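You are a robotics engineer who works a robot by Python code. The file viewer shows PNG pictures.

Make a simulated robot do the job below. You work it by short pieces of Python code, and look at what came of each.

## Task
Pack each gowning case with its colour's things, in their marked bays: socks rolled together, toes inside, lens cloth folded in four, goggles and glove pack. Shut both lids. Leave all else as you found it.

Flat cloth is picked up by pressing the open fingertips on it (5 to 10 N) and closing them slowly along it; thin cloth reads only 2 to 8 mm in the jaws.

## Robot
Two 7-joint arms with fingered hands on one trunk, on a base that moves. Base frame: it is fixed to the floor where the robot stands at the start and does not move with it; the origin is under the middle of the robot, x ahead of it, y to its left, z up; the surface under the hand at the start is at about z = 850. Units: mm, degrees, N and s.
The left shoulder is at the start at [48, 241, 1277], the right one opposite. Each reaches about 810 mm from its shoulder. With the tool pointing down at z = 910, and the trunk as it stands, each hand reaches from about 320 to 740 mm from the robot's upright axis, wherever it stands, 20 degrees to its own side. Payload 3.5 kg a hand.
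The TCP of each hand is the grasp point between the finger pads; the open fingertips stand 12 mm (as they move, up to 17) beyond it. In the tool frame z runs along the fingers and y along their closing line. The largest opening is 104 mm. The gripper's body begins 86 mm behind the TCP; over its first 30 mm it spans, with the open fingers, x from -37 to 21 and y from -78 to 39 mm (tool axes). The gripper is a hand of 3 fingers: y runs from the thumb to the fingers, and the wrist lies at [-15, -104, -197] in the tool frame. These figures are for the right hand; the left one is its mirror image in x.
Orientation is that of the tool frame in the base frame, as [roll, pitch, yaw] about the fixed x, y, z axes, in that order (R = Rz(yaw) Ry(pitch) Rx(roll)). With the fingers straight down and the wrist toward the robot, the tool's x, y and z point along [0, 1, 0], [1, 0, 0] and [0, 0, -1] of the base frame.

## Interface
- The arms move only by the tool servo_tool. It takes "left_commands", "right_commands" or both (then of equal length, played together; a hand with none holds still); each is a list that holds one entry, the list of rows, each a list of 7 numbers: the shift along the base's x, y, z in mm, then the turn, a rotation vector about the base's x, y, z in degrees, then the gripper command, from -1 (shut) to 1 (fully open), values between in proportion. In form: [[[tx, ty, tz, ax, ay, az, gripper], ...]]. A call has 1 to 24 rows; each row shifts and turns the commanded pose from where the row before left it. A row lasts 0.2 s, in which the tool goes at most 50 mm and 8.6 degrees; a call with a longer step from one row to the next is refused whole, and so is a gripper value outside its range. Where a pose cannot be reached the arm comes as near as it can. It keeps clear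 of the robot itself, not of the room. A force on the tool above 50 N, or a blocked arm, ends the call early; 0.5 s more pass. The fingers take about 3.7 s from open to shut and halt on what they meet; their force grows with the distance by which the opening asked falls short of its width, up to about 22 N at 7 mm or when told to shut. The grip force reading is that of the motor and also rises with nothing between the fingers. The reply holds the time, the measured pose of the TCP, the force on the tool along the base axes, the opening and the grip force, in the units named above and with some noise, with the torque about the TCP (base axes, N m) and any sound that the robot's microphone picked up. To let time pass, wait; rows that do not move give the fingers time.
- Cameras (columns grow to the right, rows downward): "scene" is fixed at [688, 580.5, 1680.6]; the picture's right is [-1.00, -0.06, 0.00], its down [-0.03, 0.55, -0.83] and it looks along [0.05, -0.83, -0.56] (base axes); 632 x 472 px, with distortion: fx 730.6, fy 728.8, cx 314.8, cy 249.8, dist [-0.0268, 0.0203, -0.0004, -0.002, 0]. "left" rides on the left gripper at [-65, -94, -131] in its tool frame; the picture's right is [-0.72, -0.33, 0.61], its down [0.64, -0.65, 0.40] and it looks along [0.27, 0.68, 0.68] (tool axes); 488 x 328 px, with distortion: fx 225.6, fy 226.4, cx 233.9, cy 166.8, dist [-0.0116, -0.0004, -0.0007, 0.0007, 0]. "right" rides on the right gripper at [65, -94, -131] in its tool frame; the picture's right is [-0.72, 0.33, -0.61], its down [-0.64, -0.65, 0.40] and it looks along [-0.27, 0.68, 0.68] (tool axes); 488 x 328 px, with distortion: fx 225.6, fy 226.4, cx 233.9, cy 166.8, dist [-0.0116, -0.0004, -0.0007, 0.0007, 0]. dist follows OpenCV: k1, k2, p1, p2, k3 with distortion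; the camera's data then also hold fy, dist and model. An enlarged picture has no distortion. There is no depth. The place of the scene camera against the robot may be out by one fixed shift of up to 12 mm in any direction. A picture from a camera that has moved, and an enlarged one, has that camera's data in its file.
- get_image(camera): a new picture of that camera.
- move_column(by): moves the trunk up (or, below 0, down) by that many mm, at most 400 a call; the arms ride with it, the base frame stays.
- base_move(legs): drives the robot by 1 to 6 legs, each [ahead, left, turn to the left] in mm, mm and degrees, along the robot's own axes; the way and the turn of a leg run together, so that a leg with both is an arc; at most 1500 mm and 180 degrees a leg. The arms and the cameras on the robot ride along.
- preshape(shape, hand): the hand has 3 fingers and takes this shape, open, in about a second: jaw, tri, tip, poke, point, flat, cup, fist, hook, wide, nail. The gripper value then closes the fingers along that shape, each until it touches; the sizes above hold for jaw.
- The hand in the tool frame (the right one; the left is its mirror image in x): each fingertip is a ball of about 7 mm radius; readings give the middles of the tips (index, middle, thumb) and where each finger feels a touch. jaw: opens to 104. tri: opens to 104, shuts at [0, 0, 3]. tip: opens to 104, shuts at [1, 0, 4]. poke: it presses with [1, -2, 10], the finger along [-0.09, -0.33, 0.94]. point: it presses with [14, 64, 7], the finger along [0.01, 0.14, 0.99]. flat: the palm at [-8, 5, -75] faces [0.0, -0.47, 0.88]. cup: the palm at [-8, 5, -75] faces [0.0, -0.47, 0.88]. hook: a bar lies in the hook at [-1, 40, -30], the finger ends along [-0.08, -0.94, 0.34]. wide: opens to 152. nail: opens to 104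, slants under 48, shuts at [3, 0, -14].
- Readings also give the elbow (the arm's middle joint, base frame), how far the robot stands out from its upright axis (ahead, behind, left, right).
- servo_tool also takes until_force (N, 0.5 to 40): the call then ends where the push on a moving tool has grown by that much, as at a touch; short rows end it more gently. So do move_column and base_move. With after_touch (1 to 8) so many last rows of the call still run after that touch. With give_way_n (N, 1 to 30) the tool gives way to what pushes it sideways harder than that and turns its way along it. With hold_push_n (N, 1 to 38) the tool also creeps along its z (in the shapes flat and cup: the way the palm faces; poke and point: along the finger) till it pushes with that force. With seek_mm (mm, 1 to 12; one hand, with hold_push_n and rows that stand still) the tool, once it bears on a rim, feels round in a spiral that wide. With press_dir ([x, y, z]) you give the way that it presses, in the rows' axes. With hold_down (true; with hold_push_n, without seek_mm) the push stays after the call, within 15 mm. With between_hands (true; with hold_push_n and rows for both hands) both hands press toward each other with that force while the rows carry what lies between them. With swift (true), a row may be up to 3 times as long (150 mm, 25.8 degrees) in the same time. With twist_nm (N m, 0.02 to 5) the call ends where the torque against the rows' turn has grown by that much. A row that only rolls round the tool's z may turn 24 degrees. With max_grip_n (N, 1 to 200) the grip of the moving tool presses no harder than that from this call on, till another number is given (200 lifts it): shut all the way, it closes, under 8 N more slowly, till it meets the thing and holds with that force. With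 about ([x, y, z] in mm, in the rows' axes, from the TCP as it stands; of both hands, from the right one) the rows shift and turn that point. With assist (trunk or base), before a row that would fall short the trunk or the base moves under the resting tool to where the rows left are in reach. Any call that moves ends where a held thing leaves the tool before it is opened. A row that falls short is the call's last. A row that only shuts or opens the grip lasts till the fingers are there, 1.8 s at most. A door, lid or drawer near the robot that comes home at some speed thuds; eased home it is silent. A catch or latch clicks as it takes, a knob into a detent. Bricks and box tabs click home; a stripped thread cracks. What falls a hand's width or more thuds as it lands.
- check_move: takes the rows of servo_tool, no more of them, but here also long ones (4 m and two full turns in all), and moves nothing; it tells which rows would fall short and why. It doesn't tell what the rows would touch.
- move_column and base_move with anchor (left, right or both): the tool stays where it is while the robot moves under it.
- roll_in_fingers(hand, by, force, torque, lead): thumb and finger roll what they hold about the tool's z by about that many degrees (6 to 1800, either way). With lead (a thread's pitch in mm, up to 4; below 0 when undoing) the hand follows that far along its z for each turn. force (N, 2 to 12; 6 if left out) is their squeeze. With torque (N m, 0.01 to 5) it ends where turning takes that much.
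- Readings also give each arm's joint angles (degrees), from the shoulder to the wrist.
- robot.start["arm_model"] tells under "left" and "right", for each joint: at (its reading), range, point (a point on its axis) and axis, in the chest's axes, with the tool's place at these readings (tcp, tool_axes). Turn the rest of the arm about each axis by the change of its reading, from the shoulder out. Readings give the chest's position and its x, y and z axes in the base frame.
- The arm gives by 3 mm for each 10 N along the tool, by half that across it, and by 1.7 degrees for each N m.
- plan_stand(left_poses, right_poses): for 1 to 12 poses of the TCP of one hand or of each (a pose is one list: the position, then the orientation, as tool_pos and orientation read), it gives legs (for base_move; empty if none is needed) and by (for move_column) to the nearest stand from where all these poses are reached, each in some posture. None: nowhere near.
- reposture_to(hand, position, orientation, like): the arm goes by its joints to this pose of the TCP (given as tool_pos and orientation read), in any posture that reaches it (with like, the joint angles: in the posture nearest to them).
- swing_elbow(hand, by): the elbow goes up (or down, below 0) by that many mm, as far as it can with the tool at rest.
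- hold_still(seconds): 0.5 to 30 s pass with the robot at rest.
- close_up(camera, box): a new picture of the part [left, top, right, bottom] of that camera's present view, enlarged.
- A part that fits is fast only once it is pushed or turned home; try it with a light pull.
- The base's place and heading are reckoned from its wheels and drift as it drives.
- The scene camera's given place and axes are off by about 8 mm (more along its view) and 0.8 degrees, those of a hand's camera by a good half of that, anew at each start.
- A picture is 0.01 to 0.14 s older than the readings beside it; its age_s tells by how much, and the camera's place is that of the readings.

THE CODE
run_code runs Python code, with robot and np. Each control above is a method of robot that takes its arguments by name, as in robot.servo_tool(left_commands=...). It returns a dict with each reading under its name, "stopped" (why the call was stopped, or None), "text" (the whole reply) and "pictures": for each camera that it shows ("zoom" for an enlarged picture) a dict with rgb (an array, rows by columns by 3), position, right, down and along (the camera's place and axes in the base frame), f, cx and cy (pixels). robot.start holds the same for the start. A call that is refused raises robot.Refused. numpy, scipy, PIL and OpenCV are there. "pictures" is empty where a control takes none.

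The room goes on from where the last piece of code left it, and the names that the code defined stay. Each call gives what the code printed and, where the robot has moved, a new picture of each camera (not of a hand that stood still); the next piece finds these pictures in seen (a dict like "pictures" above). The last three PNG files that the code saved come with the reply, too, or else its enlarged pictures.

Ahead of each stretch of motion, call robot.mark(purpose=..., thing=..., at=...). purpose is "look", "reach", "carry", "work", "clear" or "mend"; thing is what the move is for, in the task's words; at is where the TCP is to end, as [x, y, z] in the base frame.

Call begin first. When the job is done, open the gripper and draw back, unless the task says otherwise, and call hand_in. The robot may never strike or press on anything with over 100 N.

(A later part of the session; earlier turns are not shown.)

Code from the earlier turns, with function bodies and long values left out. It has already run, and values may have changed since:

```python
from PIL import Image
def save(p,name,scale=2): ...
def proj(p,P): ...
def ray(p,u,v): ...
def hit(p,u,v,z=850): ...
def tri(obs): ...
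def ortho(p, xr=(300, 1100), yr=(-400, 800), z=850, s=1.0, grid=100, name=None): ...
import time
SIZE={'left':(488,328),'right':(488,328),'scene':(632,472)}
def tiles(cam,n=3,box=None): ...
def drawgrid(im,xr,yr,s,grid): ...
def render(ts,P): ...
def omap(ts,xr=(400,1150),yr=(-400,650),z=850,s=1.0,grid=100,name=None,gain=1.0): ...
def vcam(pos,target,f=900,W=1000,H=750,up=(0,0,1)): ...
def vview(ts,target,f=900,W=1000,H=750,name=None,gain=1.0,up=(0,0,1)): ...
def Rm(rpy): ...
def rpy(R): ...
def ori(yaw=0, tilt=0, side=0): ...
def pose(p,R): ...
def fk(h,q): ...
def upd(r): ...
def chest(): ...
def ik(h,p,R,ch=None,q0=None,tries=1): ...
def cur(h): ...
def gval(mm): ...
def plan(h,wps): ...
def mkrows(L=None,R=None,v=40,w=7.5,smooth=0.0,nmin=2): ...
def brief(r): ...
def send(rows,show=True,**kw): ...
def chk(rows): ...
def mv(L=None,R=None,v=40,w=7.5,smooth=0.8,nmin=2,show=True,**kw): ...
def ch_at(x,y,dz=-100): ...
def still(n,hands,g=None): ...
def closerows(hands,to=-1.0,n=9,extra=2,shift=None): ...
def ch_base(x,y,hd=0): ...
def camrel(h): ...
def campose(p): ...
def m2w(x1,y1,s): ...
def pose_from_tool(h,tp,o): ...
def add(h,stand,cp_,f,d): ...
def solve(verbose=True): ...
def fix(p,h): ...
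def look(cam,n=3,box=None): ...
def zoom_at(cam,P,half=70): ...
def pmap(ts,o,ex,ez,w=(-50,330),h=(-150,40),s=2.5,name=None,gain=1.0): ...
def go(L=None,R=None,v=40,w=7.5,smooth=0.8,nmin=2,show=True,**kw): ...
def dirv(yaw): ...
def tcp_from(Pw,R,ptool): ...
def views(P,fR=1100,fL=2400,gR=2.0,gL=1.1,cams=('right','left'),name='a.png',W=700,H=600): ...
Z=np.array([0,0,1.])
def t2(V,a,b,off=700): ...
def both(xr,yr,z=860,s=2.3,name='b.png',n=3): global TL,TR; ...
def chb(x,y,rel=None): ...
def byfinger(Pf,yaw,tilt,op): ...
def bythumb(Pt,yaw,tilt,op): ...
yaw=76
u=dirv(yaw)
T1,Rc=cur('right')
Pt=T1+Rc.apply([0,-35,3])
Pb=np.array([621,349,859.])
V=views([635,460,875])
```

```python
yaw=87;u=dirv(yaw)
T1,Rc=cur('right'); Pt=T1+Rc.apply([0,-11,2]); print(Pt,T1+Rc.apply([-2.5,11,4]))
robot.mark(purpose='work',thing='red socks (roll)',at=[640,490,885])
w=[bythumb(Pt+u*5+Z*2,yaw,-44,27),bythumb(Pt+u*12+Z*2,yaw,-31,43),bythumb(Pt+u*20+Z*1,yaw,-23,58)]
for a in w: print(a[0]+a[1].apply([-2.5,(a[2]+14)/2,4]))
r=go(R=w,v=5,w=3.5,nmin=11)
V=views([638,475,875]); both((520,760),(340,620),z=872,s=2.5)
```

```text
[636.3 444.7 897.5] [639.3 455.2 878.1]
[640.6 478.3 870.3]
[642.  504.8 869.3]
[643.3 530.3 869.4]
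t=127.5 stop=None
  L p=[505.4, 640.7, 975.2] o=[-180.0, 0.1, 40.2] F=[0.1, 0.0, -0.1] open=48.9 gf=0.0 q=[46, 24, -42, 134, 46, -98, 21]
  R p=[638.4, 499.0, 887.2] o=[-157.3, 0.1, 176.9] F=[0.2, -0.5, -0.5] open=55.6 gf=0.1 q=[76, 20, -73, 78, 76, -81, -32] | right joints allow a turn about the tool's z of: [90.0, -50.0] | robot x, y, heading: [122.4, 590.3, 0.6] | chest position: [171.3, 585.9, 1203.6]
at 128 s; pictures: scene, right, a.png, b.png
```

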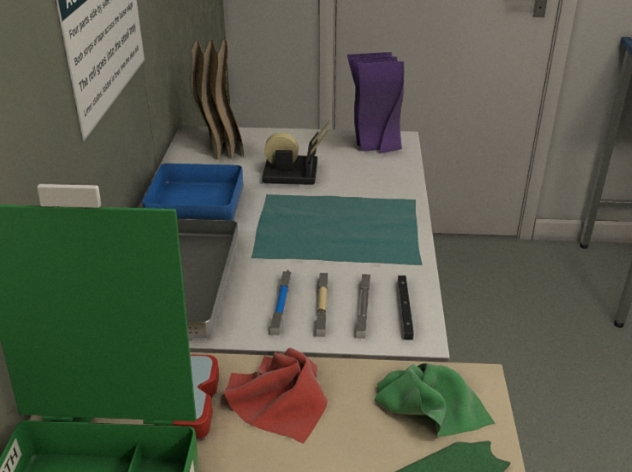

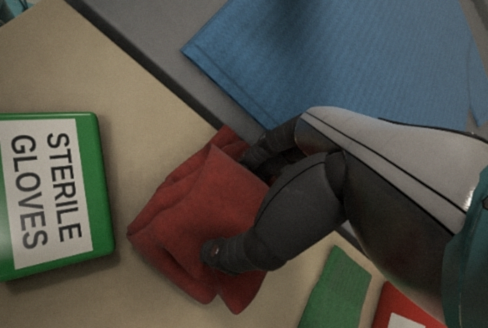

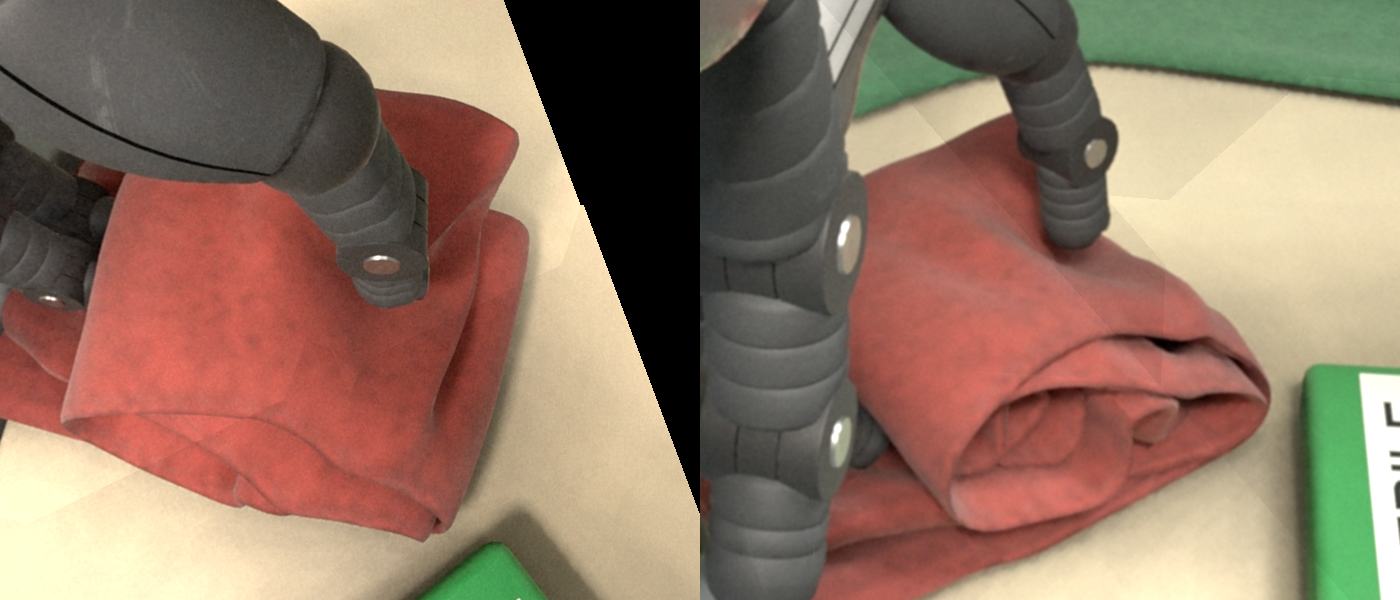

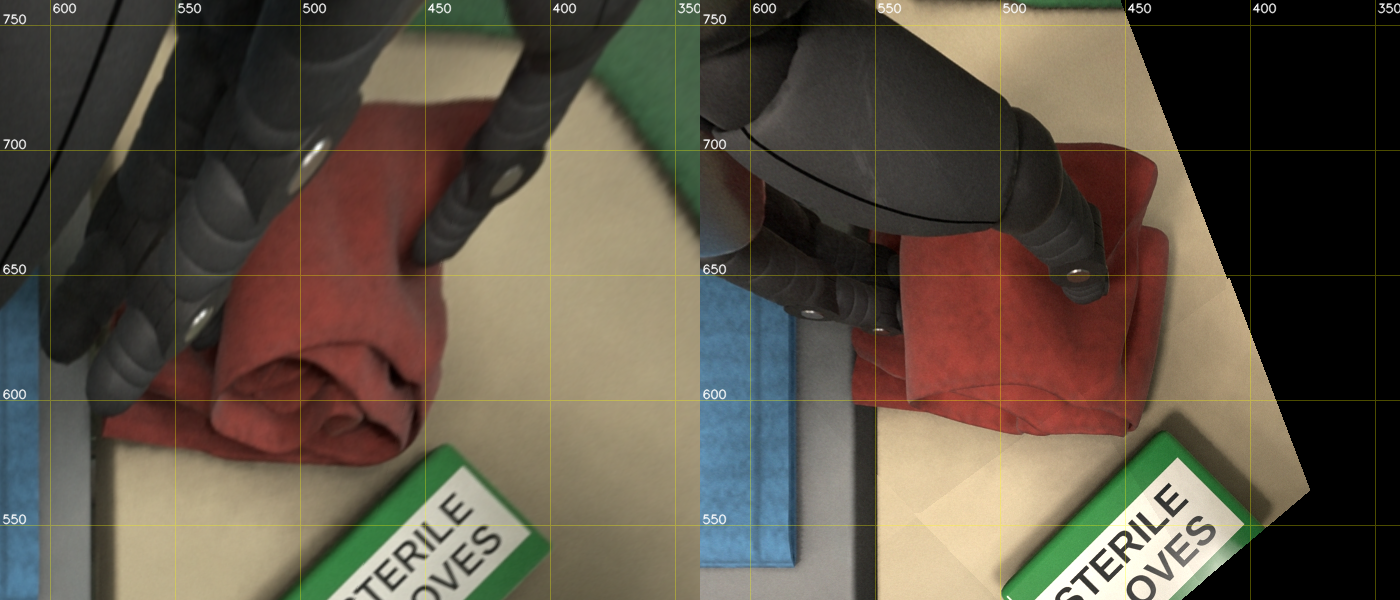

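```python
yaw=86;u=dirv(yaw)
T1,Rc=cur('right'); Pt=T1+Rc.apply([0,-35,3]); print(Pt)
Pb=np.array([637,427,859.])
robot.mark(purpose='reach',thing='red socks (roll)',at=[641,483,872])
w=[bythumb(Pt+Z*12-u*4,yaw,-22,68),bythumb([637,432,906],yaw,-12,98),bythumb(Pb+Z*28,yaw,-2,102),bythumb(Pb,yaw,9,102)]
for a in w: print(a[0]+a[1].apply([-2.5,(a[2]+14)/2,4]))
r=go(R=w,v=7,w=3.5,smooth=0.5,nmin=11)
V=views([640,485,875],name='b.png')
robot.mark(purpose='work',thing='red socks (roll)',at=[641,490,872])
r=go(R=[bythumb(Pb+u*18,yaw,11,68),bythumb(Pb+u*36+Z*3,yaw,13,38),bythumb(Pb+u*48+Z*8,yaw,14,16)],v=2,w=2,nmin=16,smooth=0.3,show=False)
r=send(closerows(['right'],to=gval(11),n=2,extra=1))
V=views([640,490,875])
```

```text
[636.6 465.6 897.9]
[644.1 536.9 878.3]
[647.1 540.9 881.7]
[647.6 542.4 882. ]
[647.5 541.3 876.2]
t=130.7 stop=None
  L p=[505.3, 640.6, 975.2] o=[-180.0, 0.1, 40.2] F=[0.4, 0.1, -0.3] open=48.9 gf=0.1 q=[46, 24, -42, 134, 46, -98, 21]
  R p=[641.8, 483.4, 870.6] o=[171.3, 0.0, 176.1] F=[-0.8, 0.2, 0.6] open=102.1 gf=0.0 q=[59, 33, -57, 80, 94, -64, -56] | right joints allow a turn about the tool's z of: [140.0, -120.0] | robot x, y, heading: [122.4, 590.2, 0.6] | chest position: [171.3, 585.8, 1203.6]
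t=135.5 stop=None
  L p=[505.4, 640.7, 975.2] o=[-180.0, 0.1, 40.2] F=[0.3, -0.1, -0.2] open=48.9 gf=0.1 q=[46, 24, -42, 134, 46, -98, 21]
  R p=[640.7, 489.0, 873.3] o=[165.9, 0.1, 176.1] F=[-0.4, 1.0, 0.3] open=14.5 gf=12.6 q=[56, 34, -54, 80, 98, -62, -60] | left_mean force: [0.31, 0.01, -0.37] | right_mean force: [-0.34, 0.99, 0.3] | right joints allow a turn about the tool's z of: [210.0, -120.0] | robot x, y, heading: [122.4, 590.2, 0.6] | chest position: [171.3, 585.9, 1203.7]
at 136 s; pictures: scene, right, b.png, a.png
```

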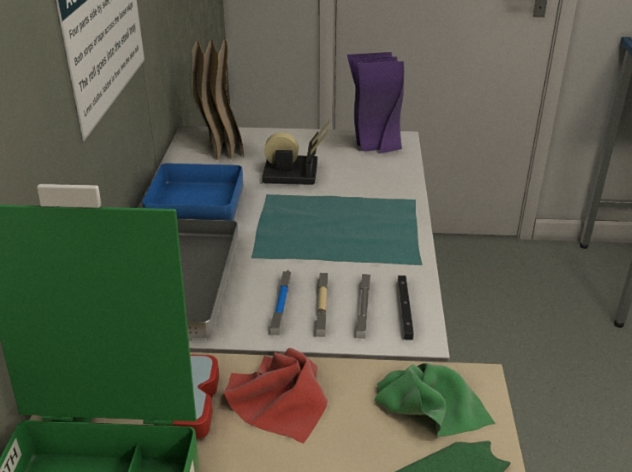

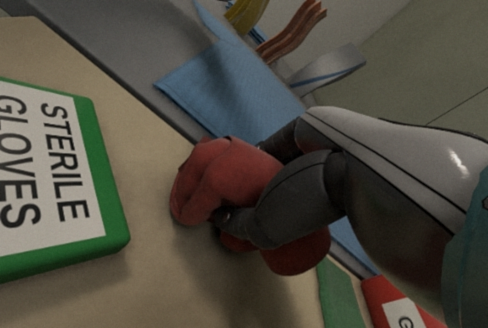

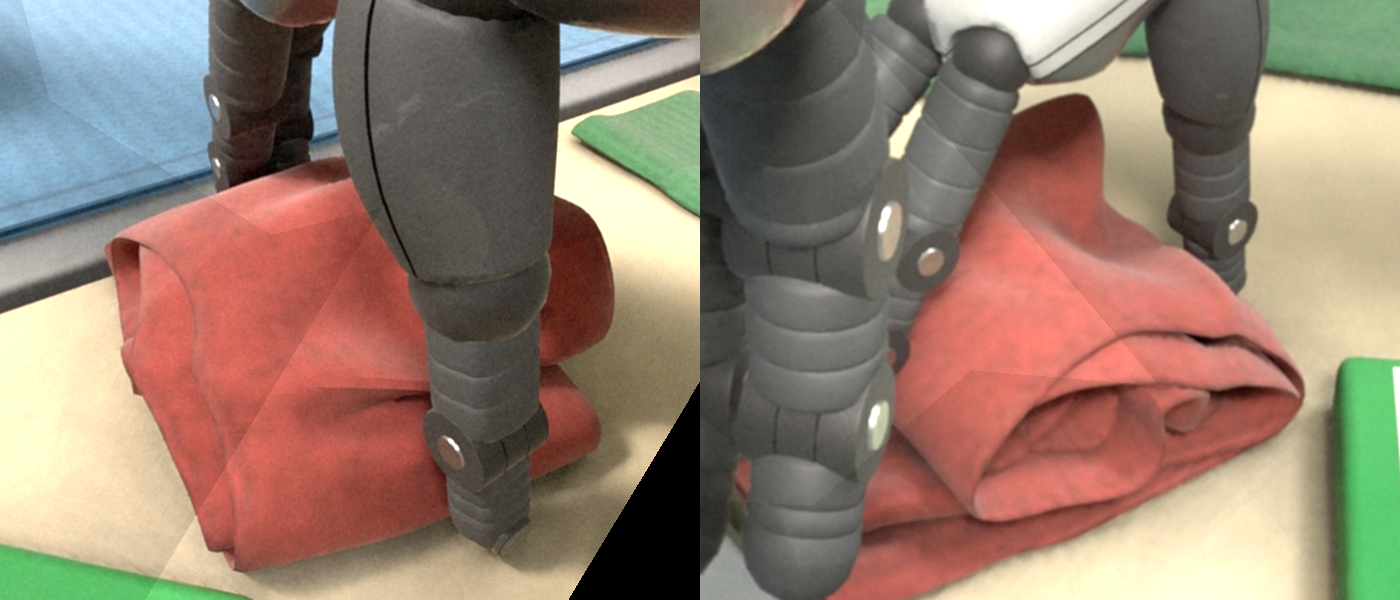

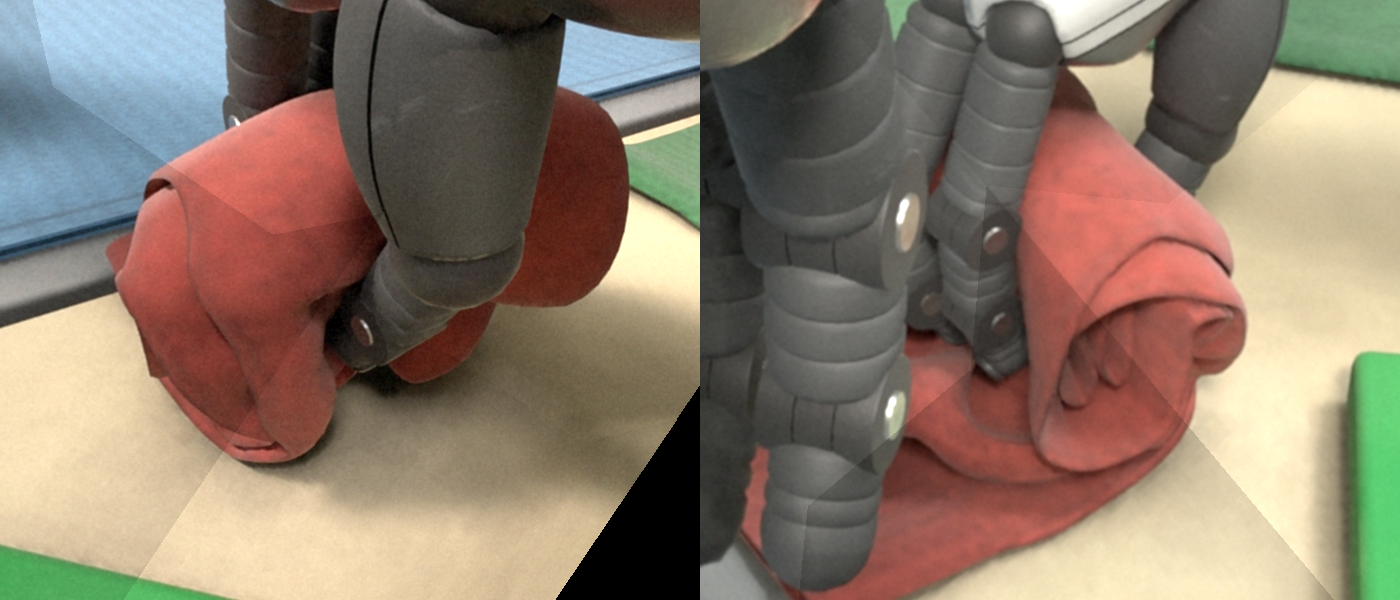

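```python
robot.mark(purpose='work',thing='red socks (roll)',at=[640,456,888])
r=go(R=[([641,480,886],ori(86,0)),([641,466,896],ori(86,-28)),([640,456,888],ori(86,-58))],v=10,w=6)
V=views([640,470,875])
```

```text
t=138.9 stop=None
  L p=[505.4, 640.6, 975.2] o=[-180.0, 0.1, 40.2] F=[0.2, 0.1, -0.7] open=48.9 gf=0.1 q=[46, 24, -42, 134, 46, -98, 21]
  R p=[639.5, 455.7, 889.0] o=[-122.1, 0.1, 175.9] F=[-0.4, -1.8, -0.2] open=9.4 gf=0.6 q=[82, 4, -88, 59, 65, -101, -30] | right joints allow a turn about the tool's z of: [50.0, -20.0] | robot x, y, heading: [122.4, 590.3, 0.6] | chest position: [171.1, 585.9, 1204.3]
at 139 s; pictures: scene, right, a.png
```

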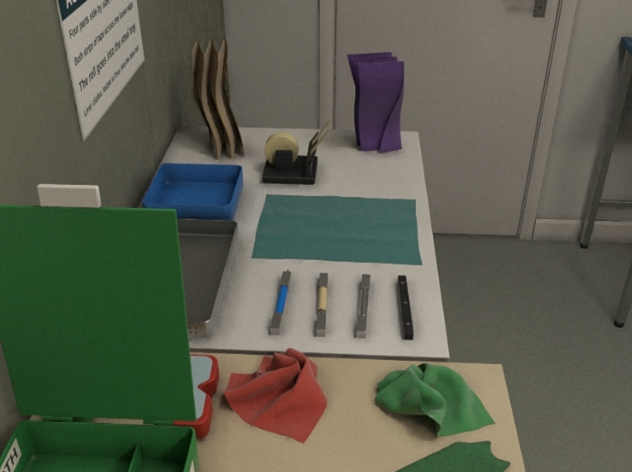

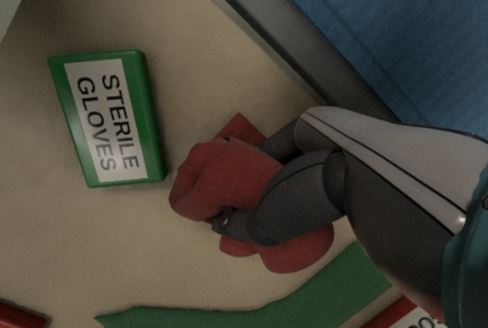

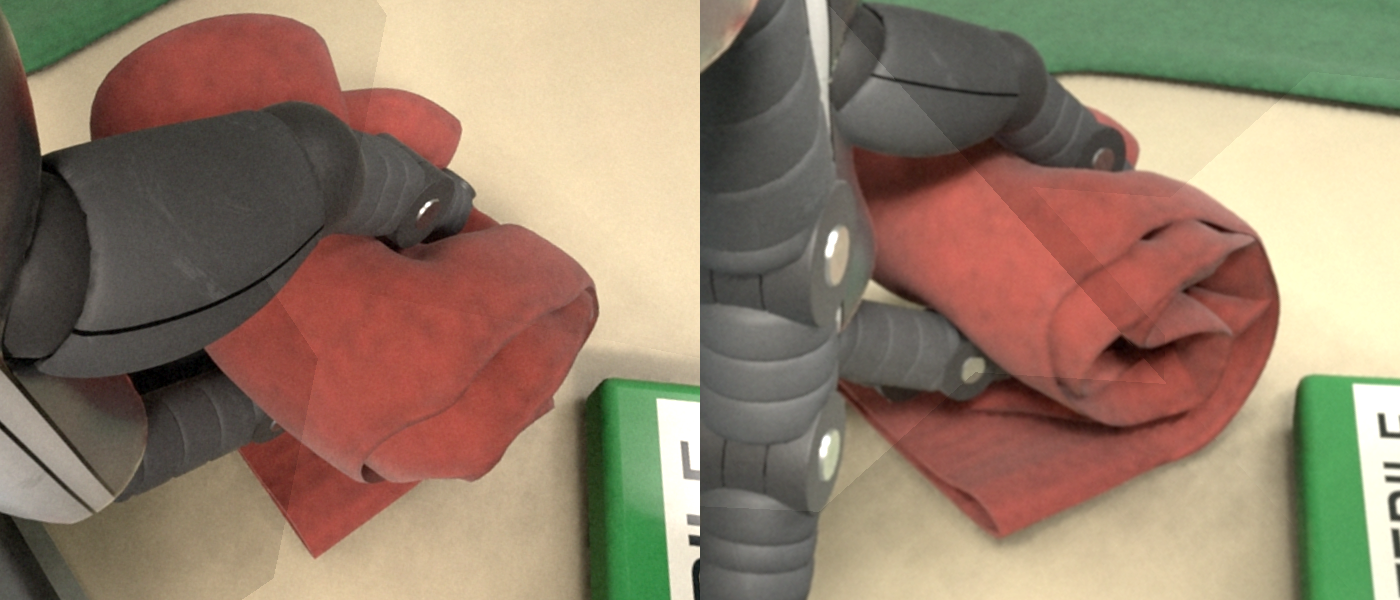

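```python
T1,Rc=cur('right'); Pt=T1+Rc.apply([0,-11,2]); print(Pt,T1+Rc.apply([-2.5,11,4]))
robot.mark(purpose='clear',thing='red socks',at=[620,400,980])
w=[bythumb(Pt+u*3+Z*3,yaw,-48,25),bythumb(Pt+u*6+Z*4,yaw,-35,42),bythumb(Pt+u*10+Z*5,yaw,-25,62)]
for a in w: print(a[0]+a[1].apply([-2.5,(a[2]+14)/2,4]))
r=go(R=w,v=5,w=3.5,nmin=11,show=False)
T1=cur('right')[0]
r=go(R=[(T1+u*8+Z*30,ori(yaw,-20),62),(T1+[-5,-10,85],ori(75,-10),62),([560,330,985],ori(45,0),48)],v=30,w=7.5)
V=views([640,475,875]); both((520,760),(340,620),z=872,s=2.5)
```

```text
[638.9 448.2 897.3] [642.2 458.  877.6]
[643.4 476.3 870.6]
[645.  499.2 868.3]
[646.9 526.3 869.2]
t=144.0 stop=None
  L p=[505.4, 640.7, 975.1] o=[-180.0, 0.1, 40.2] F=[0.2, 0.6, -0.3] open=48.9 gf=0.0 q=[46, 24, -42, 134, 46, -98, 21]
  R p=[559.7, 330.2, 985.2] o=[-179.7, 0.2, 135.0] F=[0.3, 0.5, 0.0] open=48.1 gf=0.0 q=[60, 74, -51, 124, 81, -60, 2] | right joints allow a turn about the tool's z of: [160.0, -190.0] | robot x, y, heading: [122.4, 590.3, 0.6] | chest position: [171.1, 585.9, 1204.2]
at 144 s; pictures: scene, right, a.png, b.png
```

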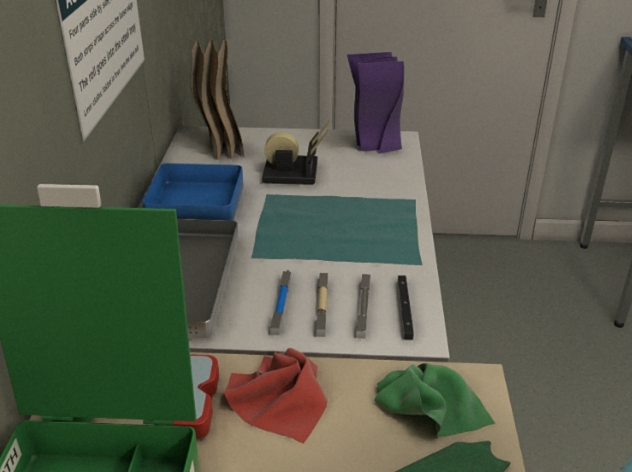

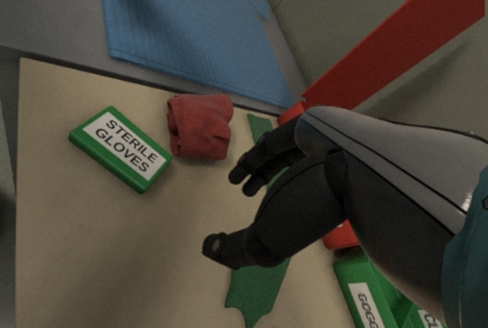

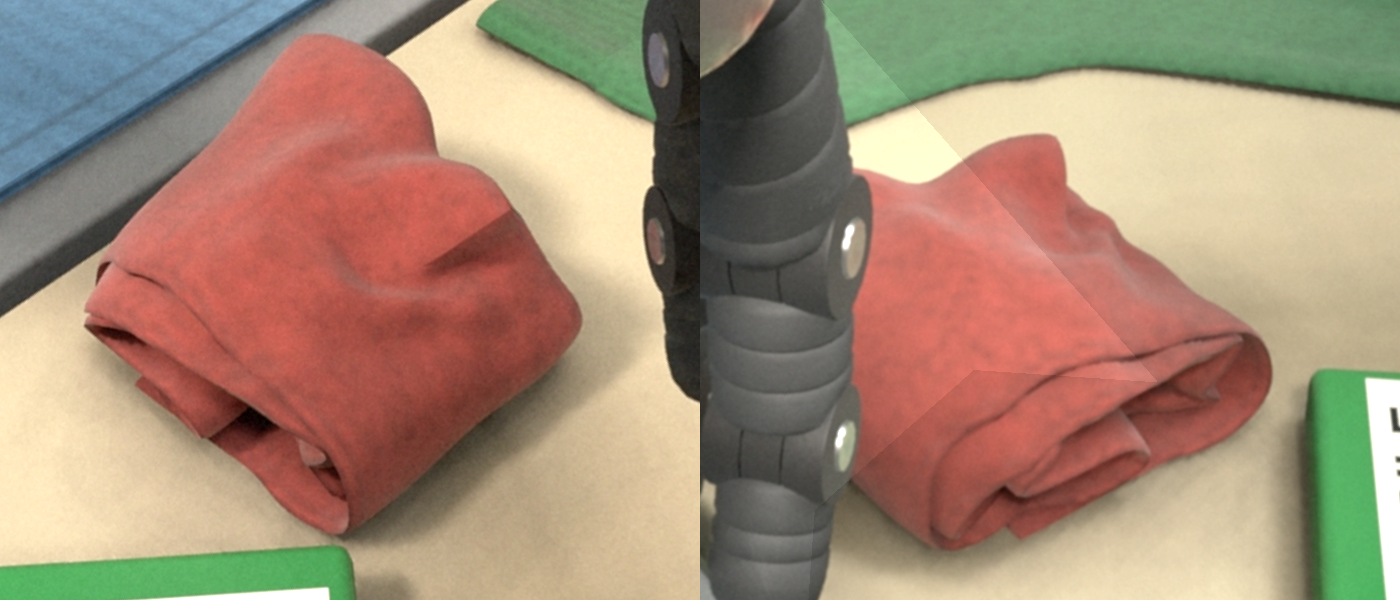

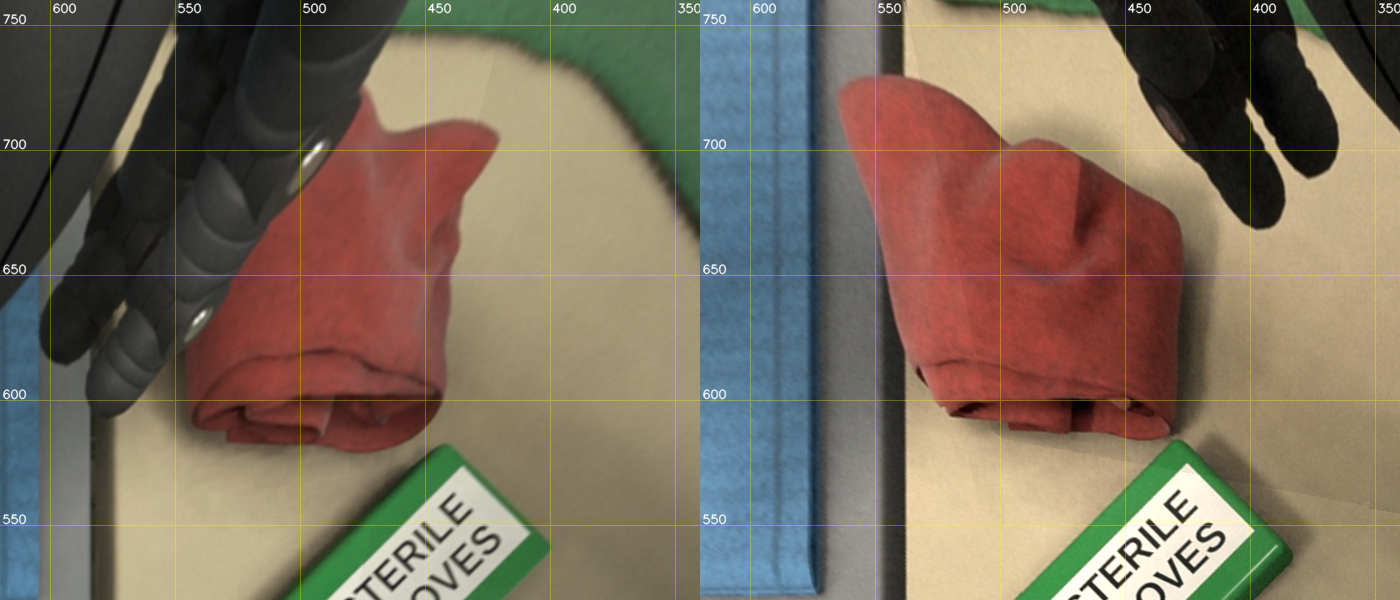

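```python
def endview(cam,P,width=130,W=900,H=600,g=0.7):
    p=fix(robot.get_image(camera=cam)['pictures'][cam],cam)
    d=np.linalg.norm(np.array(P)-p['position']); f=W*d/width
    c=vcam(p['position'],P,f,W,H)
    cs=[c['position']+1000*(a*W/2/f*c['right']+b*H/2/f*c['down']+c['along']) for a in (-1,1) for b in (-1,1)]
    uv=proj(p,np.array(cs)); Wc,Hc=SIZE[cam]
    box=(max(0,uv[:,0].min()),max(0,uv[:,1].min()),min(Wc,uv[:,0].max()),min(Hc,uv[:,1].max()))
    ts=look(cam,2,box); v=vview(ts,P,f=f,W=W,H=H); im=v['rgb'].astype(float); m=np.percentile(im[im.sum(2)>0],92)
    v['rgb']=(255*np.clip(im/m*0.9,0,1)**g).astype(np.uint8); return v
a=endview('left',[600,487,868],120); b=endview('right',[600,485,868],120)
Image.fromarray(np.vstack([a['rgb'],b['rgb']])).save('a.png')
```

```text
at 144 s; pictures: a.png
```

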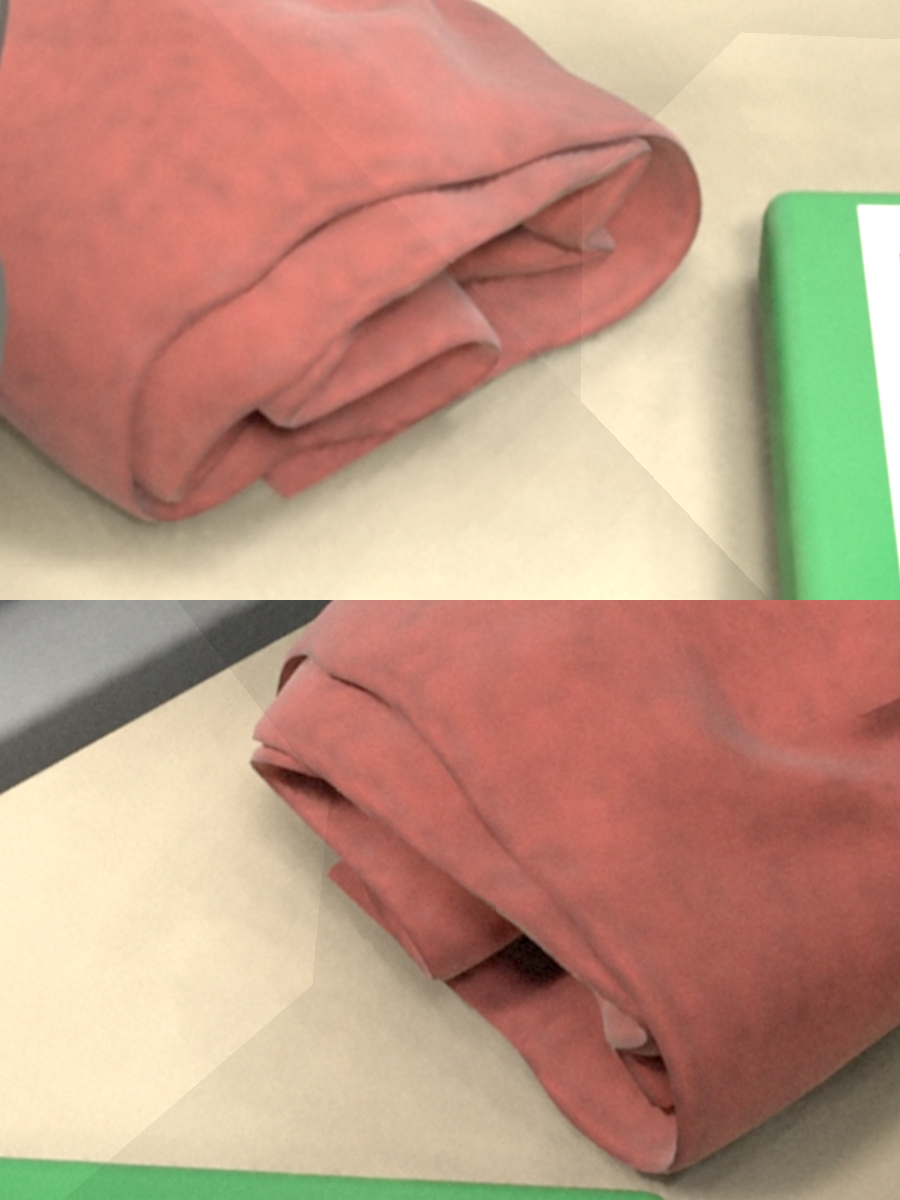

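```python
yaw=87;u=dirv(yaw)
Pb=np.array([640,462,871.])
robot.mark(purpose='mend',thing='red socks (roll)',at=[642,505,874])
w=[bythumb([625,430,955],80,0,70),bythumb(Pb+Z*42,yaw,0,73),bythumb(Pb+Z*8,yaw,0,73)]
r=go(R=w,v=30,w=7.5,smooth=0.6,show=False)
r=go(R=[bythumb(Pb,yaw,0,73)],v=5)
V=views([640,495,875],name='b.png')
r=go(R=[bythumb(Pb+u*9,yaw,2,46),bythumb(Pb+u*18,yaw,6,18)],v=2.2,w=2,nmin=13,show=False)
r=send(closerows(['right'],to=gval(10),n=2,extra=1))
V=views([640,495,875])
```

```text
t=147.5 stop=None
  L p=[505.3, 640.8, 975.2] o=[-180.0, 0.1, 40.2] F=[0.6, 0.3, -0.5] open=48.9 gf=0.0 q=[46, 24, -42, 134, 46, -98, 21]
  R p=[642.8, 505.4, 875.1] o=[180.0, 0.1, 176.9] F=[-0.7, 0.4, 1.7] open=71.8 gf=0.0 q=[65, 28, -63, 80, 87, -67, -47] | right joints allow a turn about the tool's z of: [130.0, -70.0] | robot x, y, heading: [122.4, 590.3, 0.6] | chest position: [171.2, 586.0, 1203.6]
t=151.7 stop=None
  L p=[505.3, 640.7, 975.2] o=[-180.0, 0.1, 40.2] F=[0.6, 0.1, -0.6] open=48.9 gf=0.1 q=[46, 24, -42, 134, 46, -98, 21]
  R p=[641.7, 495.6, 875.6] o=[174.1, 0.4, 177.2] F=[-0.4, 1.1, 1.3] open=15.4 gf=20.1 q=[62, 32, -60, 81, 92, -64, -53] | left_mean force: [0.58, -0.17, -0.59] | right_mean force: [-0.58, 0.98, 1.17] | right joints allow a turn about the tool's z of: [210.0, -90.0] | robot x, y, heading: [122.4, 590.2, 0.6] | chest position: [171.1, 585.9, 1204.1]
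at 152 s; pictures: scene, right, b.png, a.png
```

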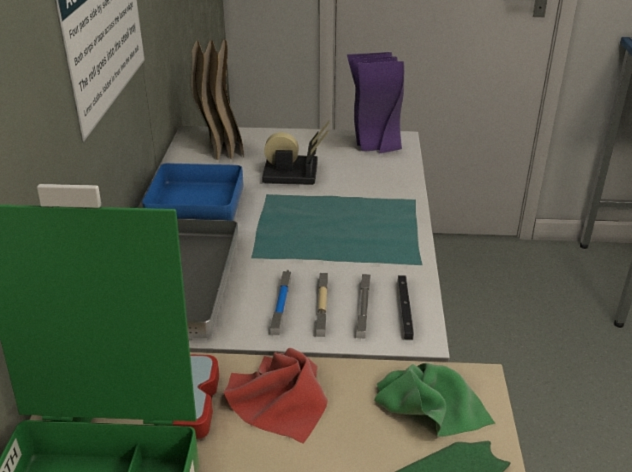

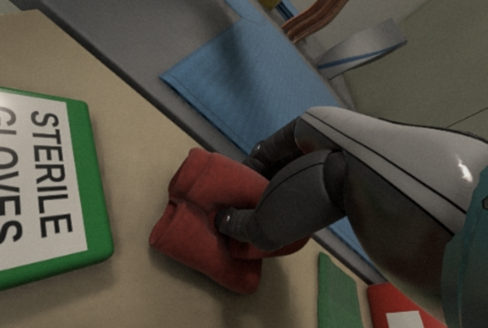

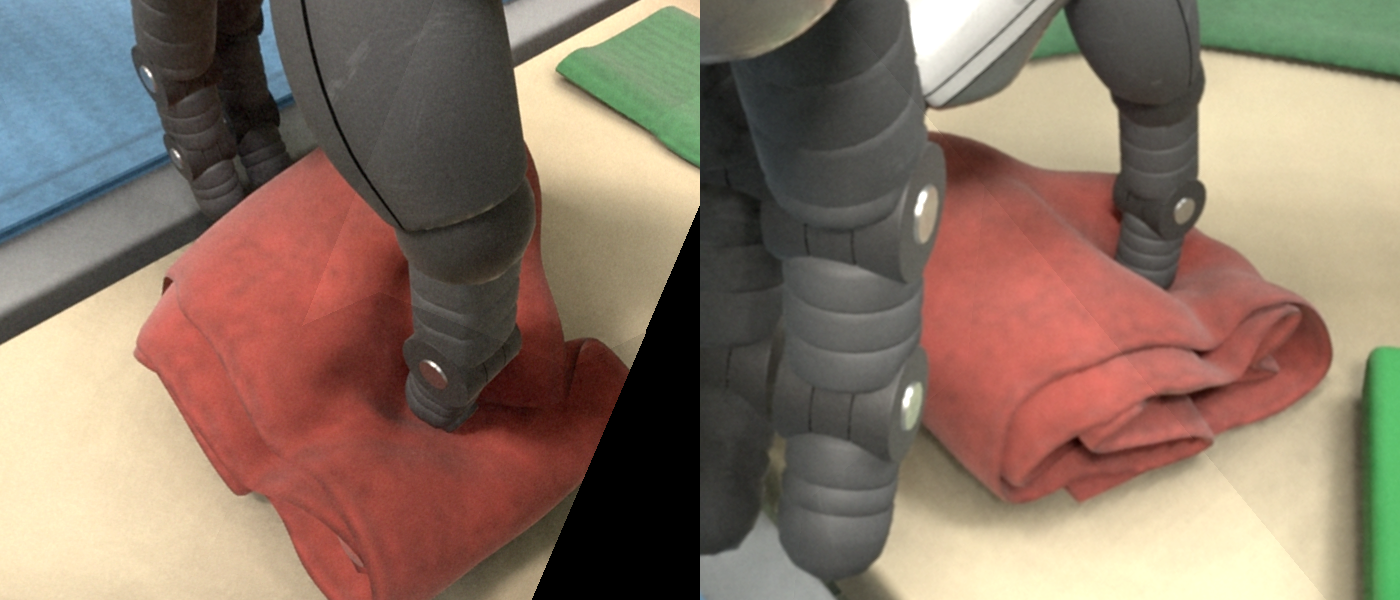

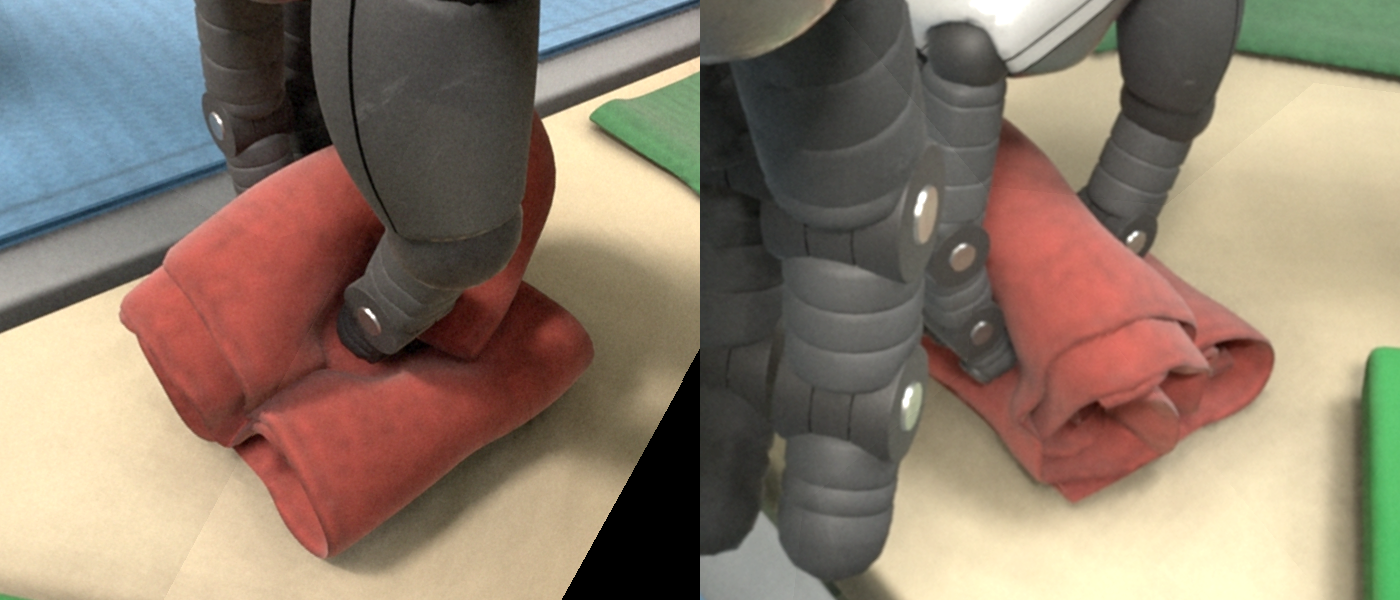

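```python
robot.mark(purpose='mend',thing='red socks (roll)',at=[648,420,888])
r=go(R=[([643,490,895],ori(87,-6)),([646,462,912],ori(87,-26)),([648,432,905],ori(87,-45)),([648,418,888],ori(87,-58))],v=11,w=6)
V=views([645,435,875])
```

```text
t=154.6 stop=None
  L p=[505.4, 640.7, 975.3] o=[-180.0, 0.1, 40.2] F=[0.5, -0.4, -0.4] open=48.9 gf=0.1 q=[46, 24, -42, 134, 46, -98, 21]
  R p=[648.2, 417.7, 887.9] o=[-122.2, 0.2, 176.7] F=[-0.9, -2.1, -0.5] open=12.4 gf=7.6 q=[83, 10, -89, 63, 67, -99, -32] | right joints allow a turn about the tool's z of: [70.0, -30.0] | robot x, y, heading: [122.4, 590.2, 0.6] | chest position: [171.4, 585.9, 1203.5]
at 155 s; pictures: scene, right, a.png
```

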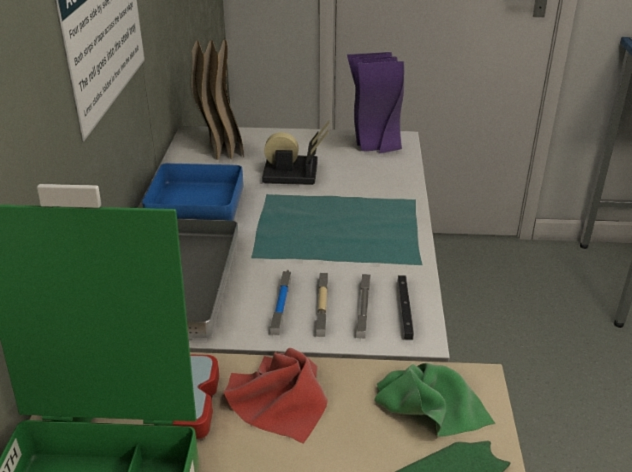

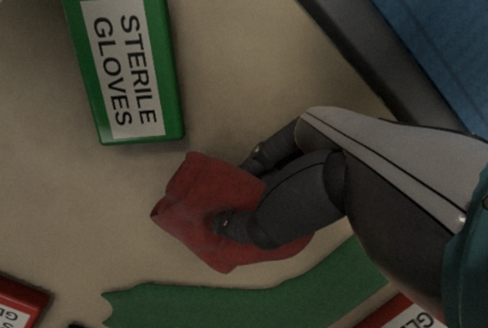

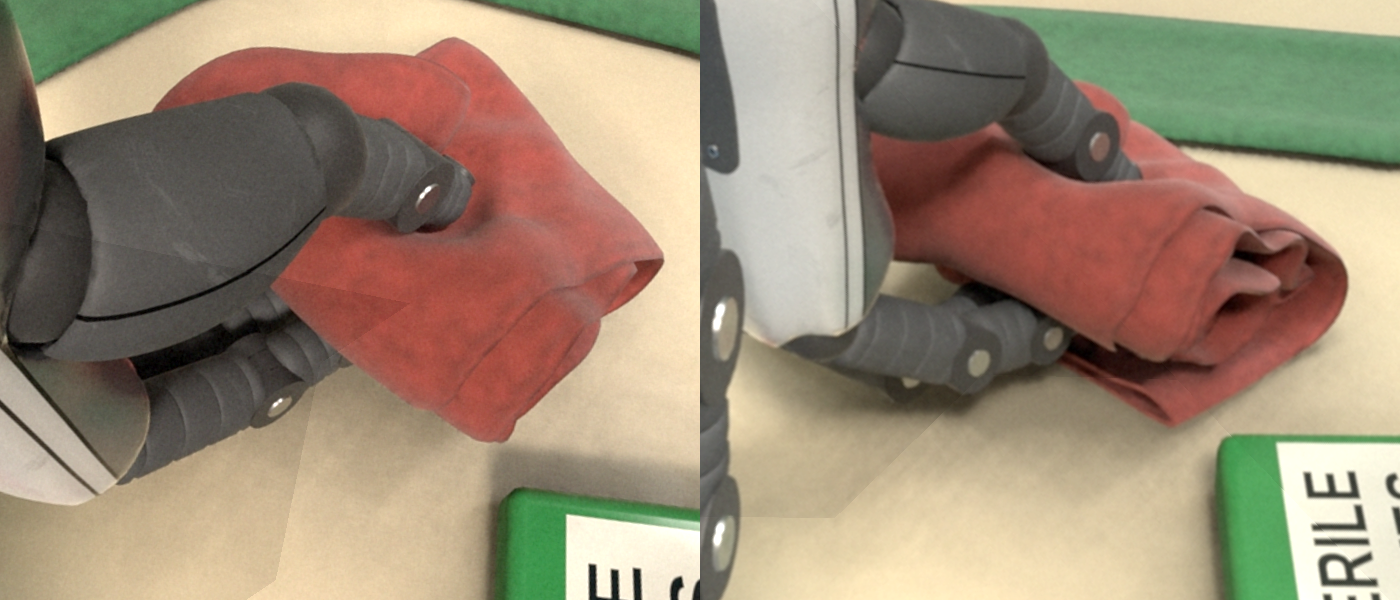

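```python
robot.mark(purpose='mend',thing='red socks (roll)',at=[646,460,968])
r=send(closerows(['right'],to=gval(7),n=1,extra=1),show=False)
r=go(R=[([646,460,968],ori(87,-45))],v=18,w=6)
V=views([645,455,925])
```

```text
t=157.8 stop=None
  L p=[505.4, 640.8, 975.1] o=[-180.0, 0.1, 40.2] F=[0.7, 0.0, -0.6] open=48.9 gf=0.1 q=[46, 24, -42, 134, 46, -98, 21]
  R p=[645.9, 459.9, 968.3] o=[-134.7, -0.4, 177.1] F=[-0.2, -1.6, -0.3] open=11.5 gf=13.9 q=[88, 12, -79, 70, 75, -102, -30] | right joints allow a turn about the tool's z of: [100.0, -40.0] | robot x, y, heading: [122.4, 590.3, 0.6] | chest position: [171.4, 586.0, 1203.5]
at 159 s; pictures: scene, right, a.png
```

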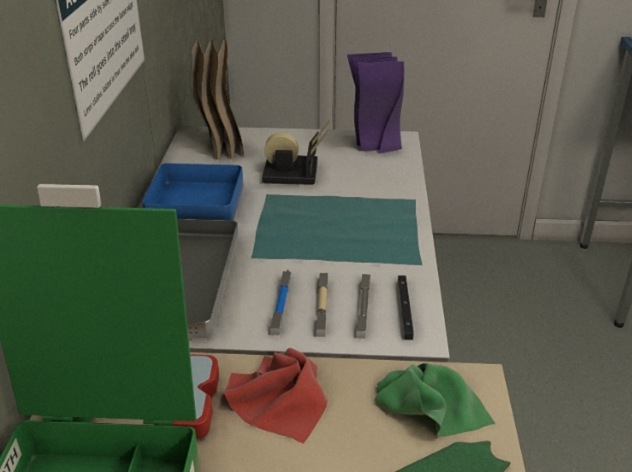

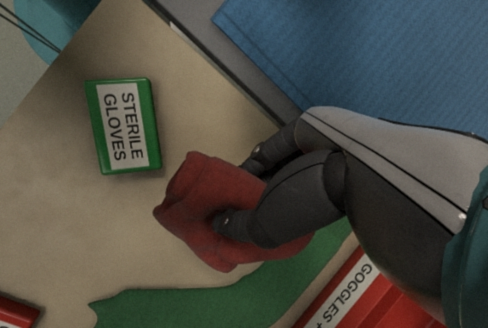

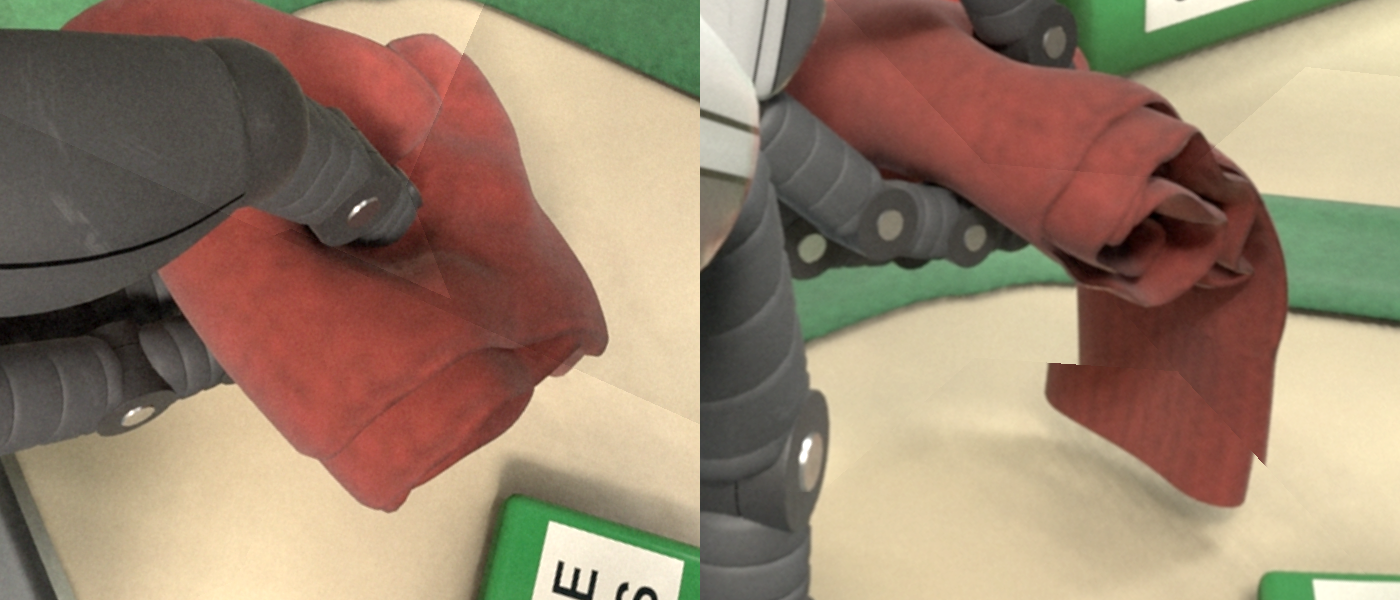

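```python
time.sleep(2.5)
a=endview('left',[625,445,925],190,W=900,H=900); 
Image.fromarray(a['rgb']).save('a.png')
```

```text
at 160 s; pictures: a.png
```

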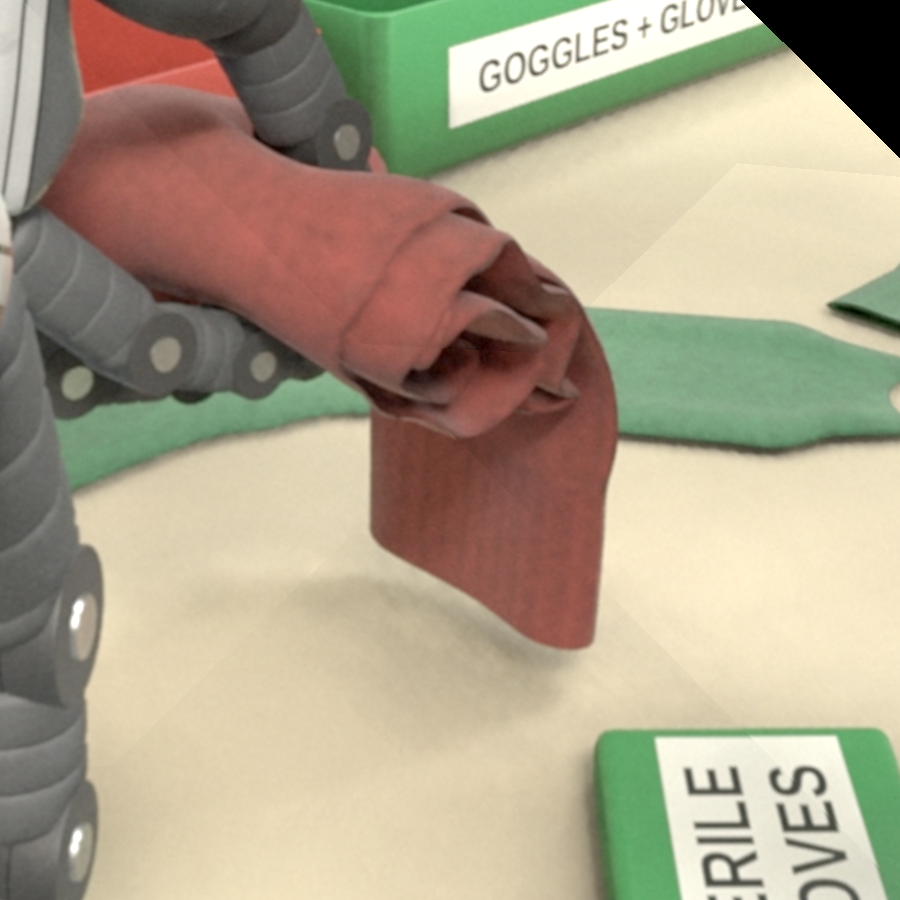

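```python
robot.mark(purpose='mend',thing='red socks (roll)',at=[645,370,887])
r=go(R=[([646,445,948],ori(87,-46)),([646,418,918],ori(87,-50)),([645,392,896],ori(87,-55)),([645,370,887],ori(87,-59))],v=13,w=6)
V=views([640,385,875])
```

```text
t=162.5 stop=None
  L p=[505.4, 640.7, 975.2] o=[-180.0, 0.1, 40.2] F=[0.5, 0.0, -0.8] open=48.9 gf=0.1 q=[46, 24, -42, 134, 46, -98, 21]
  R p=[644.8, 370.5, 886.3] o=[-121.4, 0.2, 176.9] F=[-1.0, -1.4, -0.4] open=11.5 gf=14.1 q=[82, 18, -89, 70, 66, -99, -33] | right joints allow a turn about the tool's z of: [130.0, -40.0] | robot x, y, heading: [122.4, 590.2, 0.6] | chest position: [171.2, 585.9, 1204.1]
at 164 s; pictures: scene, right, a.png
```

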